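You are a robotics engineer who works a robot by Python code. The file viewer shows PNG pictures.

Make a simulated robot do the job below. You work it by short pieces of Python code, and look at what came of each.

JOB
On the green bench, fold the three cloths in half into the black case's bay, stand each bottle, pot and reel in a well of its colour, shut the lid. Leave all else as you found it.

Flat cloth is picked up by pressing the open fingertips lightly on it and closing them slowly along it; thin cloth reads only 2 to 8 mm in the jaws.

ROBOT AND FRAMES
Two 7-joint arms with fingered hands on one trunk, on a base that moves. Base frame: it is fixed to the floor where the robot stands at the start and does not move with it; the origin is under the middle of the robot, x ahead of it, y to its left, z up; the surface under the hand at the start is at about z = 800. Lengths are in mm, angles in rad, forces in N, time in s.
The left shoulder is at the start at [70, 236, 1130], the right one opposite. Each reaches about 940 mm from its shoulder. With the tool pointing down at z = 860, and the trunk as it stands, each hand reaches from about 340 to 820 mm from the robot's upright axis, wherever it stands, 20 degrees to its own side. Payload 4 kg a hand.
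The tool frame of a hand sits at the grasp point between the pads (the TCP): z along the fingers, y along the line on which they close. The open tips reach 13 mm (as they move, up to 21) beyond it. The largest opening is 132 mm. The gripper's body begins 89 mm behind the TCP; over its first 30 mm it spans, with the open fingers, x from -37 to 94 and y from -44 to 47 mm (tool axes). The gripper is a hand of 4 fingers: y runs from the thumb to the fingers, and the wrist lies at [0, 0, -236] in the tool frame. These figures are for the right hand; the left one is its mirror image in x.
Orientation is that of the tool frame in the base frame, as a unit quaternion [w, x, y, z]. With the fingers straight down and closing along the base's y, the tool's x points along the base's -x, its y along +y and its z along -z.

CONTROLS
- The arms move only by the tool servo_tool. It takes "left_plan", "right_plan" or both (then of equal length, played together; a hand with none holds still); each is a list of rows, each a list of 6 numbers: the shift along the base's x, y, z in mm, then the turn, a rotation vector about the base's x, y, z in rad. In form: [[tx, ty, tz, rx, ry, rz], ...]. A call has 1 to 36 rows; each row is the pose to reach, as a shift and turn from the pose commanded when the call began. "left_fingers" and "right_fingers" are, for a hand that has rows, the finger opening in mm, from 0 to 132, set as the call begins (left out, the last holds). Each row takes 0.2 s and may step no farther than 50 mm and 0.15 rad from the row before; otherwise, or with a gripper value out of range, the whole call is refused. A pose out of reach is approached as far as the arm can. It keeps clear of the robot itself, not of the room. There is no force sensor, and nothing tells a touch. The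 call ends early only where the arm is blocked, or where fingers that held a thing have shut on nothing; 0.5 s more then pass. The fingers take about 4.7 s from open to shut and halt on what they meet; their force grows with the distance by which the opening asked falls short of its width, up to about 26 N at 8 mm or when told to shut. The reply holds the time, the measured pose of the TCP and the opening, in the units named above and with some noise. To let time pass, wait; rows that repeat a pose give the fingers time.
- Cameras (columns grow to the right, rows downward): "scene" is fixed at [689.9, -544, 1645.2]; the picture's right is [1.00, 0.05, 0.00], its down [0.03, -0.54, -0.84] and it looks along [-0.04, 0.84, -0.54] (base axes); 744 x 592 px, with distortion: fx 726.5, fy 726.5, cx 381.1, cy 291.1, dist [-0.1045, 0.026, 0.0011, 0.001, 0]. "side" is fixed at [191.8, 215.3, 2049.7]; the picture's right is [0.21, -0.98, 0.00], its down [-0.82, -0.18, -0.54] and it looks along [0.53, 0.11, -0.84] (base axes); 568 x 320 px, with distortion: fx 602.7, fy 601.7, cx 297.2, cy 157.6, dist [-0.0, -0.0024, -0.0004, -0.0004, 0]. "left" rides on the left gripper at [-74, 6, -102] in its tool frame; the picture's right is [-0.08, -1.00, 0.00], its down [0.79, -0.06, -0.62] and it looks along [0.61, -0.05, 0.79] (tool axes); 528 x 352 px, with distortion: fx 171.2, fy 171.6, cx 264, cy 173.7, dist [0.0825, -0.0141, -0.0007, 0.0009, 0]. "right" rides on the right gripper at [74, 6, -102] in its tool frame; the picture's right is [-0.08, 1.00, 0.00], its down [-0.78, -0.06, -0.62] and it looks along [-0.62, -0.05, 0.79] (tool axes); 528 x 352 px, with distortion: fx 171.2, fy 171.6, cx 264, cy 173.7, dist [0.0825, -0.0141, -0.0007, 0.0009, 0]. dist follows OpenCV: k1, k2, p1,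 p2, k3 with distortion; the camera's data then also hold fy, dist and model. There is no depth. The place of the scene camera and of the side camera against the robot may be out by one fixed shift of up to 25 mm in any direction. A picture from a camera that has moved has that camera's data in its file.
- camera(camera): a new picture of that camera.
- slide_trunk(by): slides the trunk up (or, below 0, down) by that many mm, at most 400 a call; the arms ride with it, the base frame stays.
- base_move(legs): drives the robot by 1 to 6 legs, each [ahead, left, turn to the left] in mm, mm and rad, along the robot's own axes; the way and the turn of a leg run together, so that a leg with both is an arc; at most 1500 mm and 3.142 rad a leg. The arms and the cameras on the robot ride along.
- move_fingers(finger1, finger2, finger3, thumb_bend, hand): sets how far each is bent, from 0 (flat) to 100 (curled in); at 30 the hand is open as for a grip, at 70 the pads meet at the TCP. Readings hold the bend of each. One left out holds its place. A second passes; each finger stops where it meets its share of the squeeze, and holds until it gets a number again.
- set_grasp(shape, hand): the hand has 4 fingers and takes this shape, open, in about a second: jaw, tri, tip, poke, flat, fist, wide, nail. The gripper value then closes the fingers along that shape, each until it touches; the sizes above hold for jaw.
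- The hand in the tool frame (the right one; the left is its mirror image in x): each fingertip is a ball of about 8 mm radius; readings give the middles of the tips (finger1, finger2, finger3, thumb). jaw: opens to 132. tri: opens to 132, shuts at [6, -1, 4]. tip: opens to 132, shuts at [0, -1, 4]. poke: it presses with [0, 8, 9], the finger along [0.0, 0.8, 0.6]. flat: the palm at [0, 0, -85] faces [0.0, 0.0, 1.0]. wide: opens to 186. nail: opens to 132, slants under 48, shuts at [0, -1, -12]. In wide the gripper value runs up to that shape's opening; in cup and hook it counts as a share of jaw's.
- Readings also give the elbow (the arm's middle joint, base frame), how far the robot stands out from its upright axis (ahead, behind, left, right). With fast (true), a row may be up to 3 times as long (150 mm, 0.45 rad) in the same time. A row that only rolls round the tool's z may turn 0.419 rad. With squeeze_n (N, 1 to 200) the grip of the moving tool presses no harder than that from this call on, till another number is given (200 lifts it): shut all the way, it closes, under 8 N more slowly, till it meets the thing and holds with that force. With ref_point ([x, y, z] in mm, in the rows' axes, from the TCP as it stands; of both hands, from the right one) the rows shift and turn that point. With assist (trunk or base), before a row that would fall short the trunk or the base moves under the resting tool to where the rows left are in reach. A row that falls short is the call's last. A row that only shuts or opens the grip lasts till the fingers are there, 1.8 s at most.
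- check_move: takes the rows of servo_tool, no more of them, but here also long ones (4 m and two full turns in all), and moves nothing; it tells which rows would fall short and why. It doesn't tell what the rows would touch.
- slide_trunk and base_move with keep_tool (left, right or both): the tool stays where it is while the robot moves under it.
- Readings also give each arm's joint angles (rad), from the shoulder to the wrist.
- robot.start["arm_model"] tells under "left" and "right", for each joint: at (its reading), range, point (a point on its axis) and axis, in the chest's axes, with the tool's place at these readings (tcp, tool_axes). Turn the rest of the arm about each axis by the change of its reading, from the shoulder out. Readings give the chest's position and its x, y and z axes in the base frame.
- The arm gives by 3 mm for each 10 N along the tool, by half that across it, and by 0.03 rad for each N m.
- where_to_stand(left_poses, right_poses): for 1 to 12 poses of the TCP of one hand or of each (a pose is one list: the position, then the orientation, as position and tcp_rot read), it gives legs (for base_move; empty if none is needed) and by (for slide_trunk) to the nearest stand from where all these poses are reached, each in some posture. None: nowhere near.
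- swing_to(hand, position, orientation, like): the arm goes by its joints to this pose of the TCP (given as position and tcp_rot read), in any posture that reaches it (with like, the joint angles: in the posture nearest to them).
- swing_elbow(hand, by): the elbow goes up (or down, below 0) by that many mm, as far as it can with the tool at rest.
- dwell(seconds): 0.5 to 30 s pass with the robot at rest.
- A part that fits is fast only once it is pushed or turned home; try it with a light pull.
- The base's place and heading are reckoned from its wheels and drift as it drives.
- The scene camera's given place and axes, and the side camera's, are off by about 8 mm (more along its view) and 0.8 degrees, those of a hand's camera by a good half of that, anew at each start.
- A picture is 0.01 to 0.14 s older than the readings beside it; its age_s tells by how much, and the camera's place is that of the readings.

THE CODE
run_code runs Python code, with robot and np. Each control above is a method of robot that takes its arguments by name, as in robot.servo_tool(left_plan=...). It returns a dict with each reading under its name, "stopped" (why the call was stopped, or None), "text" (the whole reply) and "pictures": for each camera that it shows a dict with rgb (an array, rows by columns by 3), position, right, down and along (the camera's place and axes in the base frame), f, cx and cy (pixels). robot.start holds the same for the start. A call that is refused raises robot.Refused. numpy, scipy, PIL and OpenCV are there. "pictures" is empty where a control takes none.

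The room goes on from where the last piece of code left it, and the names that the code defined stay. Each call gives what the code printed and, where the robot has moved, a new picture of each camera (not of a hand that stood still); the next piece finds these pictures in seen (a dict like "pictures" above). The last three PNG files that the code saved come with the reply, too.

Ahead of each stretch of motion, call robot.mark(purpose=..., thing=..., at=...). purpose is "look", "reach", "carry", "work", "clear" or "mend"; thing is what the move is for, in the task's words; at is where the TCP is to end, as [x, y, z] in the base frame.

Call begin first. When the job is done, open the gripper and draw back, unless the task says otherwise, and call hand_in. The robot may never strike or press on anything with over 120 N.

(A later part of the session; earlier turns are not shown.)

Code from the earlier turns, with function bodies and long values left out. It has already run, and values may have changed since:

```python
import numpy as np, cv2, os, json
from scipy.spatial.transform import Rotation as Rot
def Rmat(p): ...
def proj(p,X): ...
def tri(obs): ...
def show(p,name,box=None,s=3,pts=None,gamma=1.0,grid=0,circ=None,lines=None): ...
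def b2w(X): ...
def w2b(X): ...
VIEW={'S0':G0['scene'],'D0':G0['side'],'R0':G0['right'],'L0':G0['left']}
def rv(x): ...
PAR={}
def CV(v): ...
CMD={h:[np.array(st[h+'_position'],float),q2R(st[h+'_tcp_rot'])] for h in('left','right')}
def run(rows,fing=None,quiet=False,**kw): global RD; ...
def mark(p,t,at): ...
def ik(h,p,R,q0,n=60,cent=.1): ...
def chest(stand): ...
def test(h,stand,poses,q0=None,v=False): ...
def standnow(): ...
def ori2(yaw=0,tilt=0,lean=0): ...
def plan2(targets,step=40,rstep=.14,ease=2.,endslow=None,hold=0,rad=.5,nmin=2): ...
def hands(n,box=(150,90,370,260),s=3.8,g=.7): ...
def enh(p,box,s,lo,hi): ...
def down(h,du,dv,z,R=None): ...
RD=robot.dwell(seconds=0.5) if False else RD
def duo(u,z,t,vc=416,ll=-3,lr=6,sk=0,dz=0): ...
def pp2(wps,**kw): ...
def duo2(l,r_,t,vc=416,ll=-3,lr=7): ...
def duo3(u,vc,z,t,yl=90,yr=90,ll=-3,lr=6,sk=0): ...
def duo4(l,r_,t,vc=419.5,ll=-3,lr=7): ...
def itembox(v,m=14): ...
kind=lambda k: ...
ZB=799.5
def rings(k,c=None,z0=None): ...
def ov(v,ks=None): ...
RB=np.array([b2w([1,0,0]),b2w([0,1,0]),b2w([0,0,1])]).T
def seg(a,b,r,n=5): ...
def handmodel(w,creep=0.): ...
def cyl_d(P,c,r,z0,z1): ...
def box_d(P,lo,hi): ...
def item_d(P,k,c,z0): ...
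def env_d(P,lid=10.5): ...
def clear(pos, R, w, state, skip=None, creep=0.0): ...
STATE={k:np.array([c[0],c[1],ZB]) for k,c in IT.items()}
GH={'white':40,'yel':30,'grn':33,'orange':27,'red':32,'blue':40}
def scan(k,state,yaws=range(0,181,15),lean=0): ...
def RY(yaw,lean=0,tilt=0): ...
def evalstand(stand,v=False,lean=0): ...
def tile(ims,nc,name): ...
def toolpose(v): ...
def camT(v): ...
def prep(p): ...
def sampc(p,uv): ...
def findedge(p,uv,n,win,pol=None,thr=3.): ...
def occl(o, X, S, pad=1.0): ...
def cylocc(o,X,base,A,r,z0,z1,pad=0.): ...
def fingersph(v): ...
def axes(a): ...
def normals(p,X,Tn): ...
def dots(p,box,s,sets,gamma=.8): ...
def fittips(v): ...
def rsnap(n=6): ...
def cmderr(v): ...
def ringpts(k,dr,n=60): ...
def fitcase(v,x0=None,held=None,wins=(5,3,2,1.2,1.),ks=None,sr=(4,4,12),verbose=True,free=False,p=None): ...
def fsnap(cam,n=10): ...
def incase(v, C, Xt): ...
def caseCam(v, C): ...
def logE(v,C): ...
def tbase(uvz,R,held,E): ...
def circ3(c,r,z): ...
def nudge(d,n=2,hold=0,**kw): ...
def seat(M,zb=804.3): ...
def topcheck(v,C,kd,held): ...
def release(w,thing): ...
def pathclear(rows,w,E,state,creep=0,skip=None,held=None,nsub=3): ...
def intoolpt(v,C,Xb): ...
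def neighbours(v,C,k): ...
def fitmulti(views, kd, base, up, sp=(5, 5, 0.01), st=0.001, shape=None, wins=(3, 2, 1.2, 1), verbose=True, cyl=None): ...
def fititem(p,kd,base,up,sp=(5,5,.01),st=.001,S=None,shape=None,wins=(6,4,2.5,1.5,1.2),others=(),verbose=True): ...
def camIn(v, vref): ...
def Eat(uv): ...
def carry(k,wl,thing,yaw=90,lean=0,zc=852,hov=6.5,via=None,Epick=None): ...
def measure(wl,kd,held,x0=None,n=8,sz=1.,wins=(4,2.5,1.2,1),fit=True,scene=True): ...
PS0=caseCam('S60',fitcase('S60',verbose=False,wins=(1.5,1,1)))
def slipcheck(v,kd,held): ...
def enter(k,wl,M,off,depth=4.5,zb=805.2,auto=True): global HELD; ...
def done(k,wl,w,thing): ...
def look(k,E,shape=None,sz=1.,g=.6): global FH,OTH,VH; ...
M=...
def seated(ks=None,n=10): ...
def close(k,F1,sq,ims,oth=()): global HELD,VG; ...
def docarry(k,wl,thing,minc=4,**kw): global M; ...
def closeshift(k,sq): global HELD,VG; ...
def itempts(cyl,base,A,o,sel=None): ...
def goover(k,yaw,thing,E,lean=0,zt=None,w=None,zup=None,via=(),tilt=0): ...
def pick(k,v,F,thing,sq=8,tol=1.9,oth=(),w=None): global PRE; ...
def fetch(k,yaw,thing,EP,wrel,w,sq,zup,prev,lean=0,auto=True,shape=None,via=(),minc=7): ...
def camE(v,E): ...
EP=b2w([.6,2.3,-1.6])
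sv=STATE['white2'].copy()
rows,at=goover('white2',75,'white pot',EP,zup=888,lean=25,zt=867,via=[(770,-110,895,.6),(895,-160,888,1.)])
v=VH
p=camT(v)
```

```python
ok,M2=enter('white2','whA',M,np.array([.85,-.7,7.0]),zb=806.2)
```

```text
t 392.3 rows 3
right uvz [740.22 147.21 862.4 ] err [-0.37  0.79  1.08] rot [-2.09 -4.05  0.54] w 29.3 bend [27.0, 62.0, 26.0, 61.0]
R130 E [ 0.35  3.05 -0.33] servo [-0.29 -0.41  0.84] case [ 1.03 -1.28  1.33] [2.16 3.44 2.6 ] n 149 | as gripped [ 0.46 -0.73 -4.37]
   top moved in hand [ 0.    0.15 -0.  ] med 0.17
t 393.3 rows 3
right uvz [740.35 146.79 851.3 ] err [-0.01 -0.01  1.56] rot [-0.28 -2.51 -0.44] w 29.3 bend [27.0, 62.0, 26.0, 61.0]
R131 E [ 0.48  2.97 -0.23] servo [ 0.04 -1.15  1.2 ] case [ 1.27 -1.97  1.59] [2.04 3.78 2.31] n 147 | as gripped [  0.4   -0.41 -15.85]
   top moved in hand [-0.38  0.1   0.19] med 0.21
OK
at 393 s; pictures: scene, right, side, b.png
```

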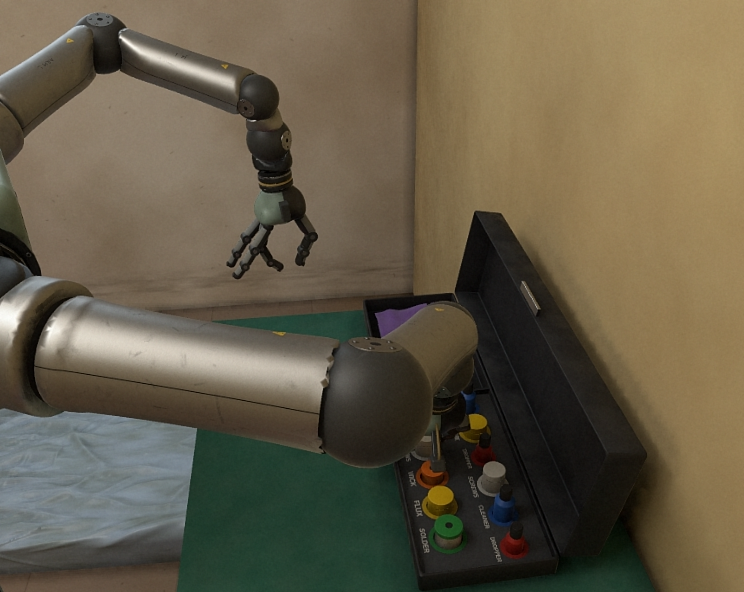

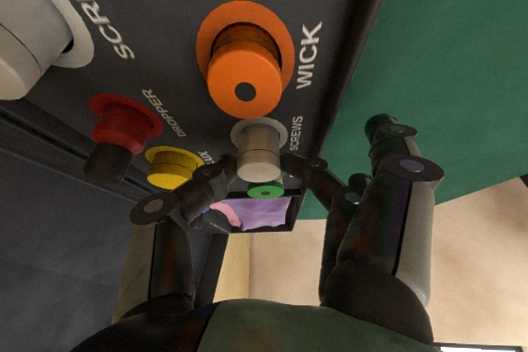

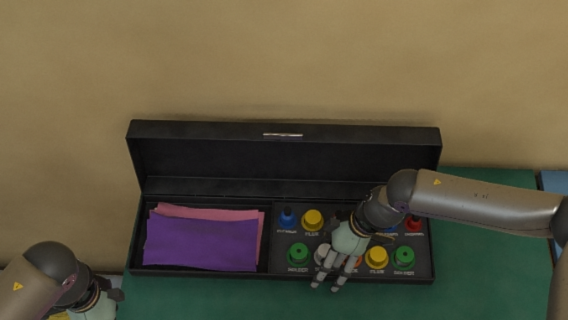

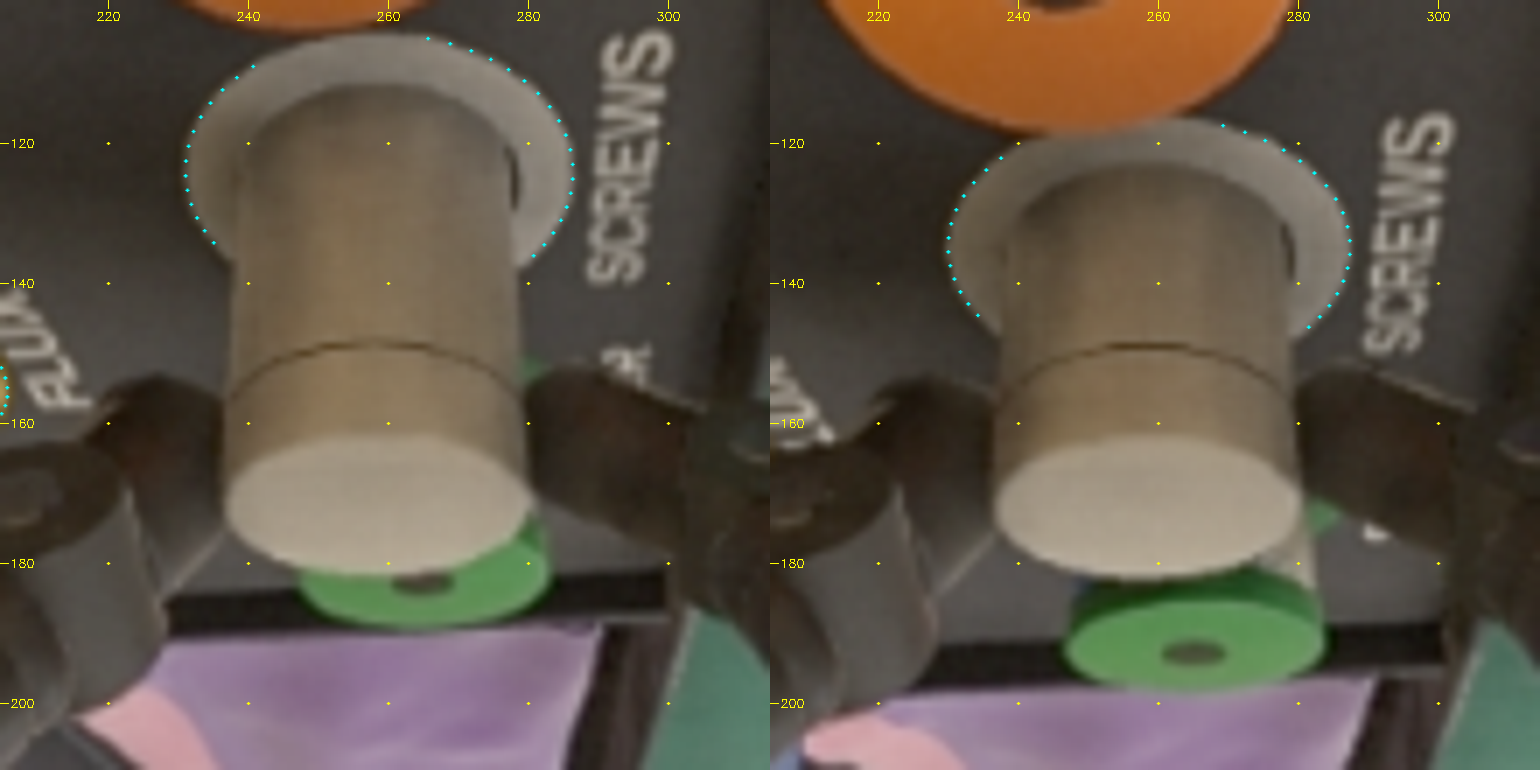

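```python
s=fsnap('scene',16); d=fsnap('side',16); print(s,d)
ps=dict(CV(s),**{q:PS0[q] for q in('position','right','down','along')})
a=show(ps,None,(505,265,560,330),12,gamma=.6,grid=10); b=show(CV(d),None,(250,115,320,150),12,gamma=.6,grid=10); tile([a,b],2,'a.png')
ims=[]
for v,p in VIEW.items():
    if p['cam'] in('left','right'):
        q=CV(v); X=b2w([915,245,1018]); c=(X-q['position'])@Rmat(q).T
        if c[2]>0 and np.hypot(c[0],c[1])<1.6*c[2]:
            uv=proj(q,X)
            if 10<uv[0]<518 and 10<uv[1]<345: print(v,w2b(q['position']).round(),uv.round(),round(np.linalg.norm(c)))
```

```text
S131 D131
R0 [ 487.   -5. 1186.] [446. 270.] 524
R3 [ 520. -336. 1117.] [120. 344.] 710
L4 [ 626.  336. 1117.] [503. 254.] 318
L5 [ 822.  572. 1070.] [290. 310.] 344
L9 [ 744.  423. 1290.] [387.  40.] 367
R9 [672.  41. 943.] [ 95. 223.] 326
R10 [610. 266. 870.] [ 79. 195.] 340
L11 [689. 682. 946.] [308. 142.] 497
L12 [689. 682. 946.] [308. 141.] 497
L13 [689. 682. 946.] [308. 141.] 497
R13 [ 682.  432. 1296.] [304. 197.] 408
L14 [689. 682. 946.] [308. 141.] 497
R14 [ 682.  432. 1296.] [304. 197.] 408
L15 [689. 682. 946.] [308. 141.] 497
R15 [ 682.  432. 1296.] [304. 197.] 408
L16 [689. 682. 946.] [308. 142.] 497
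R16 [ 658.  365. 1269.] [140. 187.] 379
L17 [589. 508. 949.] [262. 122.] 425
R17 [ 658.  365. 1270.] [140. 187.] 379
L18 [589. 508. 949.] [261. 122.] 425
R18 [ 658.  365. 1270.] [140. 187.] 379
L19 [569. 385. 846.] [157.  94.] 411
R19 [ 663.  443. 1270.] [239. 185.] 407
L20 [640. 386. 861.] [154. 150.] 346
R20 [ 663.  443. 1270.] [239. 185.] 408
L21 [640. 384. 845.] [163. 157.] 353
R21 [ 663.  443. 1270.] [239. 185.] 408
L22 [648. 397. 859.] [160. 165.] 346
R22 [ 663.  443. 1270.] [239. 185.] 408
L23 [649. 398. 863.] [157. 164.] 344
R23 [ 663.  443. 1270.] [239. 185.] 408
L24 [ 710.  626. 1174.] [317. 200.] 460
R24 [ 722.  258. 1216.] [404. 245.] 277
L25 [ 800.  632. 1006.] [311. 296.] 404
L28 [ 699.  629. 1033.] [371. 326.] 441
L40 [ 808.  611. 1079.] [297. 295.] 386
R40 [ 805.  211. 1067.] [ 52. 102.] 126
L47 [ 806.  610. 1095.] [300. 290.] 389
R47 [ 797.  220. 1084.] [32. 83.] 137
L50 [ 647.  613. 1049.] [445. 339.] 456
L60 [ 647.  613. 1049.] [445. 339.] 456
R126 [ 884. -231.  935.] [326. 307.] 484
R127 [ 891. -219.  906.] [333. 328.] 478
R128 [ 891. -219.  906.] [333. 328.] 478
at 393 s; pictures: a.png
```

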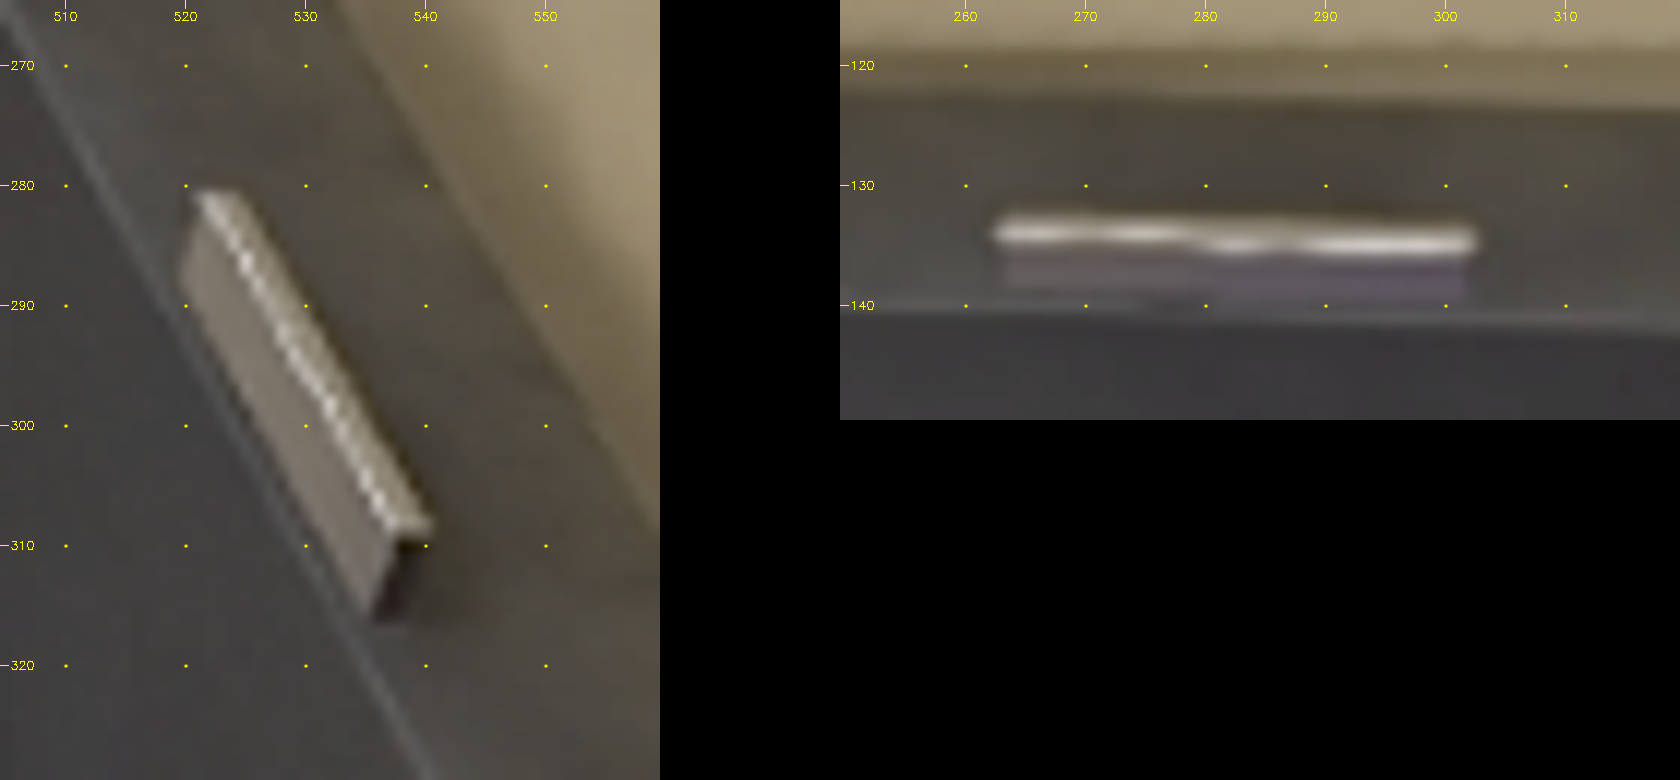

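```python
pd=CV(d)
for nm,a,b in [('tip L',(521.3,280.5),(262.6,134.6)),('tip R',(537.3,309.3),(302.3,135.8)),('root L',(519.6,287.5),(263.2,138.8)),('root R',(535.6,316.2),(301.6,139.8)),('back tip L',(524.3,280.3),(262.8,132.3)),('back tip R',(540.5,308.5),(302.5,133.6))]:
    X,e=tri([(ps,a),(pd,b)]); print(nm,w2b(X),e)
for k in('lidTL_in','lidTL_out','lidTR_in','lidTR_out','caseFL','caseBL','caseFR','caseBR'): print(k,w2b(PAR['X_'+k]))
tile([show(VIEW['R47'],None,(0,10,130,170),5,gamma=.6,grid=20),show(VIEW['R24'],None,(360,205,450,285),9,gamma=.6,grid=20)],2,'a.png')
tile([show(VIEW['L25'],None,(280,270,340,320),12,gamma=.6,grid=10),show(VIEW['L40'],None,(270,270,330,320),12,gamma=.6,grid=10)],2,'b.png')
```

```text
tip L [ 910.89  285.57 1028.29] [array([-0.3,  0.2]), array([-0. , -0.3])]
tip R [ 912.13  205.27 1027.43] [array([-0.3,  0.2]), array([-0. , -0.3])]
root L [ 909.05  284.82 1016.05] [array([-0.3,  0.2]), array([-0. , -0.3])]
root R [ 911.29  206.6  1014.35] [array([-0.4,  0.3]), array([-0. , -0.3])]
back tip L [ 916.    285.53 1028.51] [array([-0.1,  0.1]), array([-0. , -0.1])]
back tip R [ 916.81  205.07 1028.55] [array([-0.3,  0.2]), array([-0. , -0.3])]
lidTL_in [ 910.21  564.99 1012.86]
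lidTL_out [ 959.74  564.41 1006.32]
lidTR_in [ 911.06  -77.62 1013.71]
lidTR_out [ 960.04  -79.91 1008.59]
caseFL [694.65 565.01 833.29]
caseBL [877.34 566.6  833.07]
caseFR [693.11 -80.31 832.9 ]
caseBR [876.11 -79.3  833.35]
at 393 s; pictures: a.png, b.png
```

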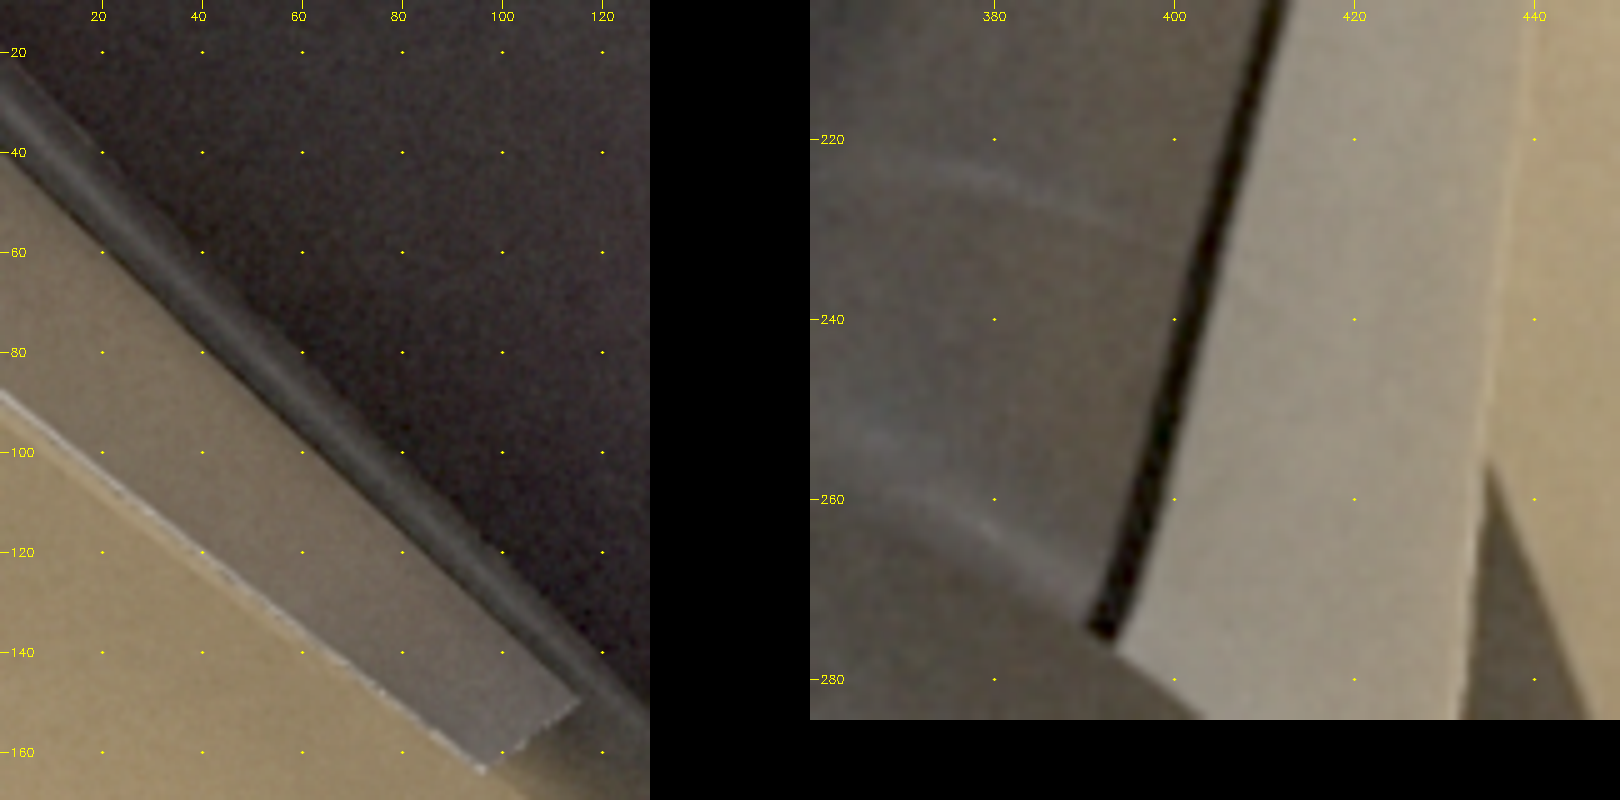

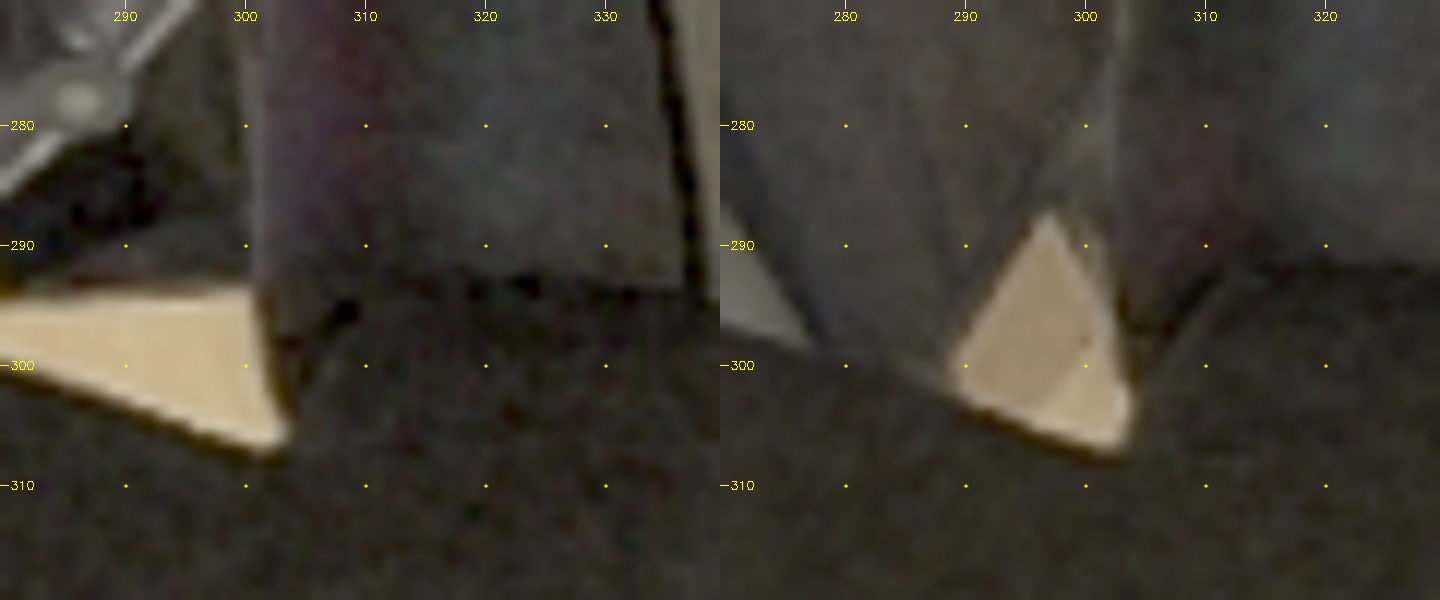

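```python
HU,HZ,CY=874.,833.,np.radians(.76); VL=243.
def lidframe(th,v=None):
    v=VL if v is None else v; Rz=rv([0,0,CY]); t=np.radians(th); ea=Rz@[-np.cos(t),0,np.sin(t)]; eb=Rz@[np.sin(t),0,np.cos(t)]; ev=Rz@[0,1,0]
    return np.array([HU,245,HZ])+ev*(v-245),ea,eb,ev
def jawmodel(w):
    S=handmodel(w); F=S[:15]; return np.r_[F,S[15:30],F+[23,0,0,0],F-[23,0,0,0],S[60:]]
def lid_d(P,th):
    o,ea,eb,ev=lidframe(th,245); L=np.c_[(P-o)@ea,(P-o)@ev+245,(P-o)@eb]
    return np.min([box_d(L,(0,-78,46.5),(185,567,51.5)),box_d(L,(0,-78,0),(185,-73,51.5)),box_d(L,(180,-78,0),(185,567,51.5)),box_d(L,(185,205,3.5),(198.7,285.5,9.5))],0)
def base_d(P):
    o,ea,eb,ev=lidframe(0,245); L=np.c_[(P-o)@ea,(P-o)@ev+245,(P-o)@eb]; return box_d(L,(0,-78,-40),(185,567,0))
def lidpose(th,tau,at,bt,w,lean=0):
    # hand pose (bench position, world rotation) with the thumb ball at (at,bt) of the lid
    o,ea,eb,ev=lidframe(th); R=rv([0,0,CY])@ori2(90,tau,lean); Rb=RB.T@R; return o+ea*at+eb*bt-Rb@[0,-w/2-9.5,3.5],R
def gaps(pos,R,w,th):
    S=jawmodel(w); P=pos+S[:,:3]@(RB.T@R).T; d=lid_d(P,th)-S[:,3]; fi=np.r_[0:15,30:60]; o,ea,eb,ev=lidframe(th); ft=P[0]-o
    return 'thumb %.1f fingers %.1f body %.0f | base %.1f wall %.0f bench %.0f | fingertip a %.1f b %.1f'%(d[15:30].min(),d[fi].min(),d[60:].min(),(base_d(P)-S[:,3]).min(),(996-P[:,0]-S[:,3]).min(),(P[:,2]-799.5-S[:,3]).min(),ft@ea,ft@eb)
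tauf=lambda th:np.interp(th,[0,45,60,72,100],[72,28,17,14,15])
def atf(th,w=53):
    rho=np.radians(tauf(th)-(90-th)); return min(176.5,195.+(w+17.5)*np.sin(rho))
leanf=lambda th:np.interp(th,[45,72,100],[0,4,8])
PL=[]
for th in(100,90,80,72,65,55,45,30,15,6,0):
    pos,R=lidpose(th,tauf(th),atf(th),60.5,53,leanf(th)); PL.append((tuple(pos),R)); print(th,'tau %.0f at %.1f'%(tauf(th),atf(th)),pos.round(),gaps(pos,R,53,th))
sn=standnow()
for tk in(sn[3],220,300):
    print('trunk',tk); test('right',(*sn[:3],tk),[PL[i] for i in(0,3,5,7,10)],v=True)
```

```text
100 tau 15 at 176.5 [929. 243. 990.] thumb -0.6 fingers 21.1 body 36 | base 134.0 wall 14 bench 166 | fingertip a 145.4 b -2.8
90 tau 15 at 176.5 [ 899.  243. 1004.] thumb 0.6 fingers 12.1 body 46 | base 146.2 wall 44 bench 180 | fingertip a 157.2 b -7.3
80 tau 14 at 176.5 [ 867.  243. 1012.] thumb 0.5 fingers 4.3 body 56 | base 155.0 wall 75 bench 188 | fingertip a 169.7 b -9.7
72 tau 14 at 176.5 [ 841.  242. 1014.] thumb 0.5 fingers 1.3 body 64 | base 158.0 wall 101 bench 191 | fingertip a 179.9 b -9.9
65 tau 16 at 176.5 [ 819.  242. 1012.] thumb 0.4 fingers 0.9 body 69 | base 155.3 wall 125 bench 189 | fingertip a 186.4 b -9.3
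55 tau 21 at 176.5 [ 787.  242. 1003.] thumb 0.4 fingers 2.3 body 74 | base 143.9 wall 162 bench 177 | fingertip a 192.5 b -8.2
45 tau 28 at 174.4 [760. 241. 985.] thumb 0.4 fingers 2.4 body 75 | base 123.2 wall 194 bench 157 | fingertip a 193.6 b -7.4
30 tau 43 at 174.0 [725. 241. 951.] thumb 0.4 fingers 2.2 body 75 | base 82.0 wall 234 bench 116 | fingertip a 193.6 b -7.2
15 tau 57 at 173.6 [700. 241. 908.] thumb 0.3 fingers 2.1 body 75 | base 34.9 wall 265 bench 66 | fingertip a 193.6 b -7.1
6 tau 66 at 173.4 [690. 241. 880.] thumb 0.3 fingers 2.1 body 75 | base 7.1 wall 279 bench 33 | fingertip a 193.6 b -7.1
0 tau 72 at 173.2 [686. 241. 860.] thumb 0.3 fingers 2.0 body 75 | base 0.1 wall 286 bench 10 | fingertip a 193.6 b -7.0
trunk 139.20000000000005
right (np.float64(928.5875813862924), np.float64(243.23679490023372), np.float64(990.3432072930287)) q [1.69, 0.06, -2.06, 0.49, -1.15, 0.37, -0.64] err 0 margin 0.31 j5 elbow [ 608.47   38.28 1297.72]
right (np.float64(841.2547597043889), np.float64(242.3212801102121), np.float64(1014.2355775154787)) q [1.82, 0.25, -1.94, 1.09, -1.27, 0.15, -0.31] err 0 margin 0.20 j5 elbow [ 622.81  -24.4  1345.33]
right (np.float64(787.4395775200973), np.float64(241.76107934007578), np.float64(1002.849888544612)) q [1.89, 0.27, -2.0, 1.45, -1.25, -0.02, -0.01] err 0 margin 0.22 j5 elbow [ 620.71  -35.92 1363.79]
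right (np.float64(724.7615915563119), np.float64(241.02013471759156), np.float64(950.5677240813151)) q [1.86, 0.06, -2.18, 1.78, -1.32, -0.47, 0.57] err 0 margin 0.15 j5 elbow [ 600.87   32.63 1353.83]
right (np.float64(686.3754262621744), np.float64(240.5109314745625), np.float64(860.3435248936868)) q [1.61, -0.4, -2.57, 1.55, -1.47, -0.66, 1.08] err 72 margin 0.00 j2 elbow [ 519.64  157.72 1257.55]
trunk 220
right (np.float64(928.5875813862924), np.float64(243.23679490023372), np.float64(990.3432072930287)) q [1.55, 0.03, -2.11, 0.4, -1.03, 0.36, -0.63] err 0 margin 0.37 j4 elbow [ 603.93   48.93 1328.51]
right (np.float64(841.2547597043889), np.float64(242.3212801102121), np.float64(1014.2355775154787)) q [1.64, 0.26, -1.85, 1.05, -1.23, -0.02, -0.37] err 0 margin 0.24 j5 elbow [ 631.01  -23.84 1365.21]
right (np.float64(787.4395775200973), np.float64(241.76107934007578), np.float64(1002.849888544612)) q [1.67, 0.29, -1.91, 1.38, -1.23, -0.2, -0.08] err 0 margin 0.23 j5 elbow [ 632.93  -34.64 1374.5 ]
right (np.float64(724.7615915563119), np.float64(241.02013471759156), np.float64(950.5677240813151)) q [1.59, 0.1, -2.11, 1.63, -1.35, -0.7, 0.47] err 0 margin 0.12 j5 elbow [ 615.01   25.99 1342.32]
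right (np.float64(686.3754262621744), np.float64(240.5109314745625), np.float64(860.3435248936868)) q [1.09, -0.4, -2.57, 0.89, -1.47, -0.99, 0.82] err 48 margin 0.00 j2 elbow [ 475.5   138.77 1182.92]
trunk 300
right (np.float64(928.5875813862924), np.float64(243.23679490023372), np.float64(990.3432072930287)) q [1.43, -0.05, -2.51, 0.32, -0.69, 0.6, -0.3] err 0 margin 0.05 j3 elbow [ 588.5    62.22 1355.7 ]
right (np.float64(841.2547597043889), np.float64(242.3212801102121), np.float64(1014.2355775154787)) q [1.49, 0.22, -1.86, 0.95, -1.12, -0.08, -0.43] err 0 margin 0.35 j5 elbow [ 626.79  -13.14 1395.6 ]
right (np.float64(787.4395775200973), np.float64(241.76107934007578), np.float64(1002.849888544612)) q [1.45, 0.28, -1.81, 1.26, -1.18, -0.38, -0.21] err 0 margin 0.28 j5 elbow [ 630.14  -32.89 1382.68]
right (np.float64(724.7615915563119), np.float64(241.02013471759156), np.float64(950.5677240813151)) q [1.21, 0.21, -1.81, 1.44, -1.28, -1.05, 0.09] err 0 margin 0.18 j5 elbow [ 604.    -16.52 1301.44]
right (np.float64(686.3754262621744), np.float64(240.5109314745625), np.float64(860.3435248936868)) q [0.92, -0.06, -2.18, 1.03, -0.8, -1.56, 0.01] err 0 margin 0.34 j2 elbow [ 516.33   41.46 1207.22]
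at 393 s; pictures: none, as the robot has not moved
```

```python
for lam in(15,22,30,38):
    for t0 in(55,62,68):
        P=[]
        for th,tau in((100,15),(72,12),(45,t0-42),(20,t0-20),(0,t0)):
            pos,R=lidpose(th,tau,170,60.5,56,lam); P.append((tuple(pos),R))
        c,Rz=chest(sn); q=np.array(RD['right_joint angles']); o=[]
        for u,R in P:
            q,e,mg,Pj=ik('right',Rz.T@(b2w(u)-c),Rz.T@R,q,60); o.append('%.2f(j%d)'%(mg.min() if e<3 else -e/300,mg.argmin()+1))
        print(lam,t0,o,np.round(q,2).tolist())
```

```text
15 55 ['0.35(j5)', '0.31(j5)', '0.33(j5)', '0.29(j5)', '0.00(j5)'] [1.44, 0.16, -2.12, 1.85, -1.47, -1.23, 0.66]
15 62 ['0.35(j5)', '0.31(j5)', '0.33(j5)', '0.24(j5)', '0.45(j6)'] [1.21, 0.39, -1.92, 1.88, -0.91, -1.56, -0.15]
15 68 ['0.35(j5)', '0.31(j5)', '0.33(j5)', '0.18(j5)', '0.36(j6)'] [1.22, 0.32, -2.02, 1.82, -0.93, -1.65, -0.06]
22 55 ['0.43(j5)', '0.37(j5)', '0.38(j5)', '0.41(j5)', '0.34(j3)'] [1.46, 0.44, -2.22, 2.0, -0.37, -1.34, -0.4]
22 62 ['0.43(j5)', '0.37(j5)', '0.39(j5)', '0.45(j5)', '0.23(j3)'] [1.5, 0.28, -2.34, 1.95, -0.6, -1.44, -0.06]
22 68 ['0.43(j5)', '0.37(j5)', '0.40(j5)', '0.47(j4)', '0.19(j3)'] [1.47, 0.22, -2.38, 1.89, -0.66, -1.55, 0.01]
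30 55 ['0.53(j5)', '0.45(j5)', '0.46(j5)', '0.45(j4)', '0.51(j4)'] [0.87, 0.71, -1.81, 2.0, 0.72, -1.03, -1.86]
30 62 ['0.53(j5)', '0.45(j5)', '0.49(j5)', '0.43(j4)', '0.47(j5)'] [0.76, 0.65, -1.78, 1.93, 0.99, -0.92, -2.17]
30 68 ['0.53(j5)', '0.45(j5)', '0.52(j5)', '0.42(j4)', '0.38(j5)'] [0.62, 0.61, -1.68, 1.87, 1.09, -0.78, -2.36]
38 55 ['0.64(j5)', '0.55(j5)', '0.56(j5)', '0.44(j4)', '0.51(j4)'] [0.67, 0.8, -1.56, 2.01, 0.52, -0.78, -1.86]
38 62 ['0.64(j5)', '0.55(j5)', '0.62(j5)', '0.42(j4)', '0.56(j4)'] [0.62, 0.76, -1.59, 1.95, 0.73, -0.7, -2.08]
38 68 ['0.64(j5)', '0.55(j5)', '0.62(j4)', '0.42(j4)', '0.62(j5)'] [0.57, 0.72, -1.58, 1.89, 0.85, -0.61, -2.22]
at 393 s; pictures: none, as the robot has not moved
```

```python
VL=248.
def arc(th,lam,w,t0=69):
    tau=np.interp(th,[0,45,62,75,100],[t0,t0-44,11,9,15]); pos,R=lidpose(th,tau,176.5,60.3,w,lam); o,ea,eb,ev=lidframe(th)
    f1=pos+RB.T@R@[23,w/2+8,5]; af=(f1-o)@ea; return pos-ea*max(0,af-195.),R
EL=b2w([-1,4.5,-1])
for lam,w in((25,55),(30,55)):
    print(lam,w)
    for th in(100,90,80,72,62,50,30,10,0):
        pos,R=arc(th,lam,w); o,ea,eb,ev=lidframe(th); Rb=RB.T@R; print(' ',th,pos.round(),gaps(pos,R,w,th),'thumb a %.0f'%((pos+Rb@[0,-w/2-9.5,3.5]-o)@ea),'f1 a %.1f'%((pos+Rb@[23,w/2+8,5]-o)@ea))
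    P0,R0=CMD['right']; way=[(P0+[0,0,60],R0),(P0+b2w([0,30,200]),R0)]+[(b2w(p_)-EL,R_) for p_,R_ in[arc(th,lam,w) for th in range(100,-1,-5)]]
    rows=[np.r_[p_-P0,Rot.from_matrix(R_@R0.T).as_rotvec()].round(4).tolist() for p_,R_ in way]
    c=robot.check_move(right_plan=rows); print(c['text']); print([k for k in c if k not in('text','pictures')])
    c_,Rz=chest(sn); q=np.array(RD['right_joint angles']); Q=[]
    for th in range(100,-1,-5):
        u,R=arc(th,lam,w); q,e,mg,Pj=ik('right',Rz.T@(b2w(u)-c_),Rz.T@R,q,40 if th==100 else 12,cent=.03); Q.append(q)
        if th%20==0 or th<20: print('   ',th,np.round(q,2).tolist(),'e%.0f'%e,w2b(Rz@Pj[3]+c_).round())
```

```text
25 55
  100 [927. 247. 990.] thumb -0.6 fingers 19.2 body 19 | base 127.3 wall 14 bench 159 | fingertip a 144.6 b -4.8 thumb a 176 f1 a 135.8
  90 [ 897.  247. 1005.] thumb 0.4 fingers 8.1 body 31 | base 141.4 wall 41 bench 175 | fingertip a 159.4 b -10.2 thumb a 176 f1 a 149.9
  80 [ 866.  246. 1014.] thumb 0.3 fingers 3.7 body 42 | base 152.0 wall 71 bench 186 | fingertip a 174.9 b -12.2 thumb a 176 f1 a 165.2
  72 [ 840.  246. 1017.] thumb 0.2 fingers 3.1 body 48 | base 155.1 wall 96 bench 189 | fingertip a 185.9 b -11.6 thumb a 176 f1 a 176.3
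  62 [ 807.  246. 1013.] thumb 0.2 fingers 3.8 body 52 | base 150.9 wall 130 bench 184 | fingertip a 196.4 b -9.4 thumb a 176 f1 a 187.1
  50 [771. 245. 997.] thumb 0.2 fingers 3.6 body 53 | base 129.3 wall 176 bench 163 | fingertip a 199.0 b -8.6 thumb a 176 f1 a 189.8
  30 [721. 244. 952.] thumb 0.1 fingers 3.3 body 53 | base 77.2 wall 236 bench 111 | fingertip a 200.4 b -8.2 thumb a 176 f1 a 191.3
  10 [689. 244. 893.] thumb 0.1 fingers 3.2 body 53 | base 14.4 wall 276 bench 44 | fingertip a 200.9 b -8.0 thumb a 176 f1 a 191.9
  0 [681. 244. 860.] thumb 0.1 fingers 3.1 body 53 | base -1.4 wall 290 bench 7 | fingertip a 201.2 b -7.9 thumb a 176 f1 a 192.1
every row is in reach
right fingertips at the last pose, as now bent (base frame): [[622.0, 326.0, 784.0], [630.0, 348.0, 841.0], [597.0, 364.0, 791.0], [644.0, 350.0, 882.0]]
['stopped', 'every row is in reach', 'right fingertips at the last pose, as now bent (base frame)']
    100 [1.68, 0.4, -1.88, 0.91, -0.9, 0.28, -0.57] e0 [ 639.  -73. 1296.]
    80 [1.72, 0.5, -1.79, 1.18, -1.01, 0.22, -0.45] e0 [ 639. -110. 1310.]
    60 [1.71, 0.62, -1.73, 1.54, -1.02, 0.02, -0.28] e0 [ 637. -150. 1306.]
    40 [1.64, 0.68, -1.79, 1.93, -0.93, -0.51, -0.17] e0 [ 636. -169. 1283.]
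    20 [1.49, 0.6, -1.98, 2.08, -0.64, -1.13, -0.35] e0 [ 637. -146. 1233.]
    15 [1.53, 0.53, -2.17, 2.07, -0.37, -1.25, -0.46] e0 [ 640. -123. 1240.]
    10 [1.59, 0.39, -2.39, 2.04, -0.15, -1.35, -0.47] e0 [ 640.  -77. 1254.]
    5 [1.6, 0.24, -2.53, 1.99, -0.07, -1.45, -0.41] e0 [ 632.  -30. 1254.]
    0 [1.55, 0.14, -2.56, 1.92, -0.27, -1.55, -0.18] e0 [ 622.    3. 1236.]
30 55
  100 [927. 247. 990.] thumb -0.5 fingers 18.2 body 9 | base 125.8 wall 13 bench 157 | fingertip a 144.7 b -4.9 thumb a 176 f1 a 134.3
  90 [ 898.  247. 1004.] thumb 0.4 fingers 7.3 body 21 | base 139.7 wall 41 bench 173 | fingertip a 159.4 b -10.2 thumb a 176 f1 a 148.2
  80 [ 866.  246. 1014.] thumb 0.3 fingers 3.8 body 32 | base 150.4 wall 70 bench 184 | fingertip a 174.9 b -12.2 thumb a 176 f1 a 163.4
  72 [ 840.  246. 1016.] thumb 0.2 fingers 3.1 body 38 | base 153.5 wall 96 bench 187 | fingertip a 186.0 b -11.6 thumb a 176 f1 a 174.6
  62 [ 807.  245. 1013.] thumb 0.2 fingers 4.3 body 42 | base 149.3 wall 129 bench 183 | fingertip a 196.5 b -9.4 thumb a 176 f1 a 185.5
  50 [771. 245. 997.] thumb 0.2 fingers 3.6 body 43 | base 127.7 wall 175 bench 161 | fingertip a 199.0 b -8.6 thumb a 176 f1 a 188.2
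  30 [721. 244. 952.] thumb 0.1 fingers 3.3 body 43 | base 75.8 wall 236 bench 109 | fingertip a 200.5 b -8.1 thumb a 176 f1 a 189.7
  10 [689. 244. 893.] thumb 0.1 fingers 3.2 body 44 | base 13.2 wall 277 bench 42 | fingertip a 201.0 b -7.9 thumb a 176 f1 a 190.3
  0 [681. 244. 860.] thumb 0.1 fingers 3.1 body 44 | base -3.0 wall 290 bench 6 | fingertip a 201.3 b -7.9 thumb a 176 f1 a 190.5
every row is in reach
right fingertips at the last pose, as now bent (base frame): [[624.0, 327.0, 783.0], [630.0, 348.0, 841.0], [596.0, 362.0, 791.0], [644.0, 350.0, 882.0]]
['stopped', 'every row is in reach', 'right fingertips at the last pose, as now bent (base frame)']
    100 [1.65, 0.47, -1.85, 0.97, -0.83, 0.3, -0.59] e0 [ 641.  -95. 1288.]
    80 [1.69, 0.57, -1.76, 1.23, -0.94, 0.23, -0.46] e0 [ 639. -133. 1300.]
    60 [1.67, 0.69, -1.7, 1.58, -0.94, 0.03, -0.32] e0 [ 634. -172. 1294.]
    40 [1.58, 0.76, -1.76, 1.96, -0.81, -0.51, -0.3] e0 [ 630. -196. 1267.]
    20 [1.42, 0.73, -2.0, 2.1, -0.2, -1.07, -0.79] e0 [ 627. -189. 1214.]
    15 [1.47, 0.63, -2.25, 2.08, 0.25, -1.16, -1.05] e0 [ 634. -161. 1220.]
    10 [1.54, 0.43, -2.55, 2.03, 0.69, -1.24, -1.2] e0 [ 639.  -97. 1233.]
    5 [1.32, 0.39, -2.53, 1.91, 1.26, -1.2, -1.79] e0 [ 625.  -89. 1164.]
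    0 [1.1, 0.42, -2.37, 1.81, 1.44, -1.06, -2.12] e0 [ 598. -105. 1101.]
at 393 s; pictures: scene, side
```

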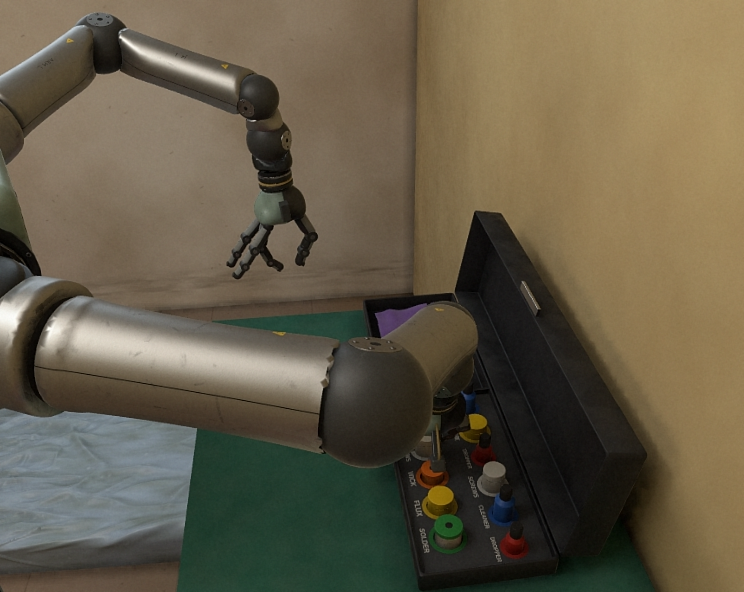

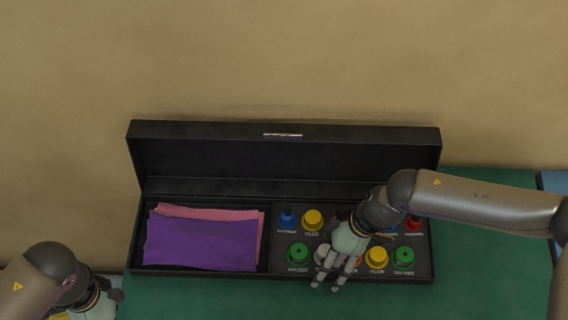

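```python
VL=296.
def arc(th,lam,w,t0=56,af0=195.5,bt=60.3):
    tau=np.interp(th,[0,45,62,75,100],[t0,21,11,9,15]); pos,R=lidpose(th,tau,176.5,bt,w,lam); o,ea,eb,ev=lidframe(th)
    f1=pos+RB.T@R@[23,w/2+8,5]; af=(f1-o)@ea; return pos-ea*max(0,af-af0),R
for lam,w,t0 in((22,54,56),(25,54,52),(25,54,58)):
    print(lam,w,t0)
    for th in(100,90,80,72,62,50,30,10,0):
        pos,R=arc(th,lam,w,t0); o,ea,eb,ev=lidframe(th); Rb=RB.T@R; print(' ',th,pos.round(),gaps(pos,R,w,th),'thumb a %.0f'%((pos+Rb@[0,-w/2-9.5,3.5]-o)@ea),'f1',((pos+Rb@[23,w/2+8,5]-o)@np.array([ea,eb,ev]).T+[0,0,VL]).round(1))
    c_,Rz=chest(sn); q=np.array(RD['right_joint angles']); Q=[]
    for th in range(100,-1,-5):
        u,R=arc(th,lam,w,t0); q,e,mg,Pj=ik('right',Rz.T@(b2w(u)-c_),Rz.T@R,q,40 if th==100 else 12,cent=.03); Q.append(q)
        if th in(100,60,30,15,5,0): print('   ',th,np.round(q,2).tolist(),'e%.0f'%e,w2b(Rz@Pj[3]+c_).round())
```

```text
22 54 56
  100 [927. 295. 990.] thumb -0.6 fingers 19.0 body 19 | base 128.7 wall 14 bench 160 | fingertip a 145.0 b -3.9 thumb a 176 f1 [137.2  -0.3 275.2]
  90 [ 897.  295. 1005.] thumb 0.4 fingers 7.8 body 29 | base 142.6 wall 42 bench 176 | fingertip a 159.5 b -9.2 thumb a 176 f1 [151.1  -7.3 275.2]
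  80 [ 866.  295. 1014.] thumb 0.3 fingers 2.7 body 39 | base 153.3 wall 71 bench 187 | fingertip a 174.9 b -11.2 thumb a 176 f1 [166.2 -11.2 275.2]
  72 [ 840.  294. 1017.] thumb 0.2 fingers 2.1 body 47 | base 156.4 wall 97 bench 190 | fingertip a 185.7 b -10.6 thumb a 176 f1 [177.2 -11.9 275.2]
  62 [ 807.  294. 1013.] thumb 0.2 fingers 2.9 body 55 | base 152.2 wall 131 bench 186 | fingertip a 196.1 b -8.5 thumb a 176 f1 [187.8 -11.  275.2]
  50 [770. 293. 999.] thumb 0.1 fingers 4.7 body 59 | base 133.8 wall 174 bench 167 | fingertip a 201.9 b -6.5 thumb a 176 f1 [193.9  -9.8 275.2]
  30 [722. 293. 954.] thumb 0.1 fingers 2.8 body 55 | base 82.5 wall 232 bench 116 | fingertip a 203.2 b -3.9 thumb a 172 f1 [195.5  -7.8 275.2]
  10 [693. 292. 896.] thumb 0.1 fingers 0.8 body 50 | base 21.0 wall 267 bench 53 | fingertip a 202.8 b -1.2 thumb a 166 f1 [195.5  -5.8 275.2]
  0 [686. 292. 865.] thumb 0.0 fingers -0.4 body 49 | base 2.0 wall 278 bench 18 | fingertip a 202.6 b 0.2 thumb a 164 f1 [195.5  -4.6 275.2]
    100 [1.67, 0.17, -1.95, 0.65, -0.94, 0.36, -0.57] e0 [ 623.    3. 1293.]
    60 [1.72, 0.44, -1.74, 1.37, -1.07, 0.04, -0.25] e0 [ 638.  -88. 1312.]
    30 [1.63, 0.46, -1.83, 1.85, -1.0, -0.62, -0.02] e0 [ 641.  -94. 1280.]
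    15 [1.52, 0.38, -1.93, 1.9, -0.95, -0.98, 0.01] e0 [ 638.  -68. 1242.]
    5 [1.45, 0.32, -2.04, 1.87, -0.84, -1.2, -0.05] e0 [ 632.  -47. 1216.]
    0 [1.44, 0.26, -2.13, 1.84, -0.75, -1.28, -0.07] e0 [ 628.  -31. 1209.]
25 54 52
  100 [927. 295. 990.] thumb -0.6 fingers 18.4 body 17 | base 127.7 wall 14 bench 159 | fingertip a 145.1 b -3.9 thumb a 176 f1 [136.2   0.2 275.8]
  90 [ 897.  295. 1005.] thumb 0.4 fingers 7.2 body 26 | base 141.6 wall 42 bench 175 | fingertip a 159.6 b -9.2 thumb a 176 f1 [150.1  -7.1 275.8]
  80 [ 866.  294. 1014.] thumb 0.3 fingers 2.7 body 35 | base 152.2 wall 71 bench 186 | fingertip a 174.9 b -11.2 thumb a 176 f1 [165.2 -11.2 275.8]
  72 [ 840.  294. 1017.] thumb 0.2 fingers 2.1 body 43 | base 155.3 wall 97 bench 189 | fingertip a 185.8 b -10.6 thumb a 176 f1 [176.2 -12.1 275.8]
  62 [ 807.  294. 1013.] thumb 0.2 fingers 3.0 body 51 | base 151.1 wall 130 bench 185 | fingertip a 196.1 b -8.5 thumb a 176 f1 [186.8 -11.3 275.8]
  50 [770. 293. 999.] thumb 0.1 fingers 4.4 body 53 | base 132.8 wall 174 bench 166 | fingertip a 202.0 b -6.5 thumb a 176 f1 [192.9 -10.2 275.8]
  30 [723. 293. 954.] thumb 0.1 fingers 2.8 body 49 | base 82.5 wall 232 bench 116 | fingertip a 204.0 b -3.1 thumb a 171 f1 [195.5  -7.8 275.8]
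  10 [695. 292. 897.] thumb 0.0 fingers -0.3 body 43 | base 22.0 wall 265 bench 54 | fingertip a 203.5 b 0.9 thumb a 164 f1 [195.5  -4.7 275.8]
  0 [688. 292. 866.] thumb 0.0 fingers -2.1 body 40 | base 2.0 wall 274 bench 21 | fingertip a 203.2 b 3.1 thumb a 160 f1 [195.5  -2.9 275.8]
    100 [1.66, 0.23, -1.91, 0.72, -0.9, 0.34, -0.57] e0 [ 629.  -16. 1291.]
    60 [1.7, 0.49, -1.72, 1.4, -1.03, 0.03, -0.27] e0 [ 639. -103. 1305.]
    30 [1.6, 0.52, -1.8, 1.87, -0.93, -0.6, -0.1] e0 [ 641. -115. 1270.]
    15 [1.49, 0.47, -1.9, 1.92, -0.81, -0.94, -0.16] e0 [ 639.  -98. 1234.]
    5 [1.45, 0.42, -2.03, 1.91, -0.6, -1.13, -0.29] e0 [ 636.  -83. 1215.]
    0 [1.45, 0.37, -2.15, 1.89, -0.45, -1.2, -0.34] e0 [ 635.  -66. 1214.]
25 54 58
  100 [927. 295. 990.] thumb -0.6 fingers 18.4 body 17 | base 127.7 wall 14 bench 159 | fingertip a 145.1 b -3.9 thumb a 176 f1 [136.2   0.2 275.8]
  90 [ 897.  295. 1005.] thumb 0.4 fingers 7.2 body 26 | base 141.6 wall 42 bench 175 | fingertip a 159.6 b -9.2 thumb a 176 f1 [150.1  -7.1 275.8]
  80 [ 866.  294. 1014.] thumb 0.3 fingers 2.7 body 35 | base 152.2 wall 71 bench 186 | fingertip a 174.9 b -11.2 thumb a 176 f1 [165.2 -11.2 275.8]
  72 [ 840.  294. 1017.] thumb 0.2 fingers 2.1 body 43 | base 155.3 wall 97 bench 189 | fingertip a 185.8 b -10.6 thumb a 176 f1 [176.2 -12.1 275.8]
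  62 [ 807.  294. 1013.] thumb 0.2 fingers 3.0 body 51 | base 151.1 wall 130 bench 185 | fingertip a 196.1 b -8.5 thumb a 176 f1 [186.8 -11.3 275.8]
  50 [770. 293. 999.] thumb 0.1 fingers 4.4 body 53 | base 132.8 wall 174 bench 166 | fingertip a 202.0 b -6.5 thumb a 176 f1 [192.9 -10.2 275.8]
  30 [721. 292. 954.] thumb 0.1 fingers 3.6 body 51 | base 81.8 wall 234 bench 115 | fingertip a 204.2 b -4.2 thumb a 173 f1 [195.5  -8.6 275.8]
  10 [691. 292. 896.] thumb 0.1 fingers 2.1 body 47 | base 19.9 wall 270 bench 52 | fingertip a 203.9 b -2.2 thumb a 169 f1 [195.5  -7.1 275.8]
  0 [684. 292. 864.] thumb 0.1 fingers 1.2 body 46 | base 2.0 wall 281 bench 16 | fingertip a 203.7 b -1.1 thumb a 167 f1 [195.5  -6.2 275.8]
    100 [1.66, 0.23, -1.91, 0.72, -0.9, 0.34, -0.57] e0 [ 629.  -16. 1291.]
    60 [1.7, 0.49, -1.72, 1.4, -1.03, 0.03, -0.27] e0 [ 639. -103. 1305.]
    30 [1.59, 0.52, -1.82, 1.88, -0.93, -0.65, -0.1] e0 [ 641. -113. 1269.]
    15 [1.49, 0.45, -1.94, 1.94, -0.79, -1.03, -0.17] e0 [ 639.  -91. 1231.]
    5 [1.47, 0.36, -2.14, 1.91, -0.52, -1.23, -0.29] e0 [ 635.  -62. 1221.]
    0 [1.49, 0.27, -2.27, 1.87, -0.4, -1.31, -0.29] e0 [ 631.  -35. 1221.]
at 393 s; pictures: none, as the robot has not moved
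```

```python
done('white2','whA',42,'white pot')
P0,R0=CMD['right']; tg=P0+b2w([4,14,85]); mark('clear','white pot',tg)
run(plan2({'right':[(P0+[0,0,35],R0),(tg,R0)]},step=35))
mark('reach','lid',b2w([927,295,990])); r=robot.set_grasp(shape='jaw',hand='right'); RD=r; print(r['right_fingertips'],r['right_gripper_width'],r['right_bend'],r['time'])
v=rsnap(6); show(CV(v),'a.png',None,2.6,gamma=.65)
d=fsnap('side',12); show(CV(d),'b.png',(120,170,450,295),5,gamma=.65)
```

```text
t 394.7 rows 1
right uvz [740.17 146.92 850.4 ] err [-0.19  0.13  0.66] rot [-1.76 -3.78 -0.72] w 42.2 bend [8.0, 58.0, 5.0, 57.0]
t 396.1 rows 5
right uvz [743.83 161.21 936.  ] err [-0.53  0.42  1.26] rot [-1.76 -3.78 -0.72] w 42.5 bend [3.0, 58.0, 2.0, 57.0]
[[23.2, 75.3, 4.4], [0.1, 71.9, 5.2], [-22.9, 73.0, 6.3], [0.7, -71.7, 4.7]] 131.5 [29.0, 31.0, 28.0, 32.0] 397.0
at 397 s; pictures: scene, right, side, a.png, b.png
```

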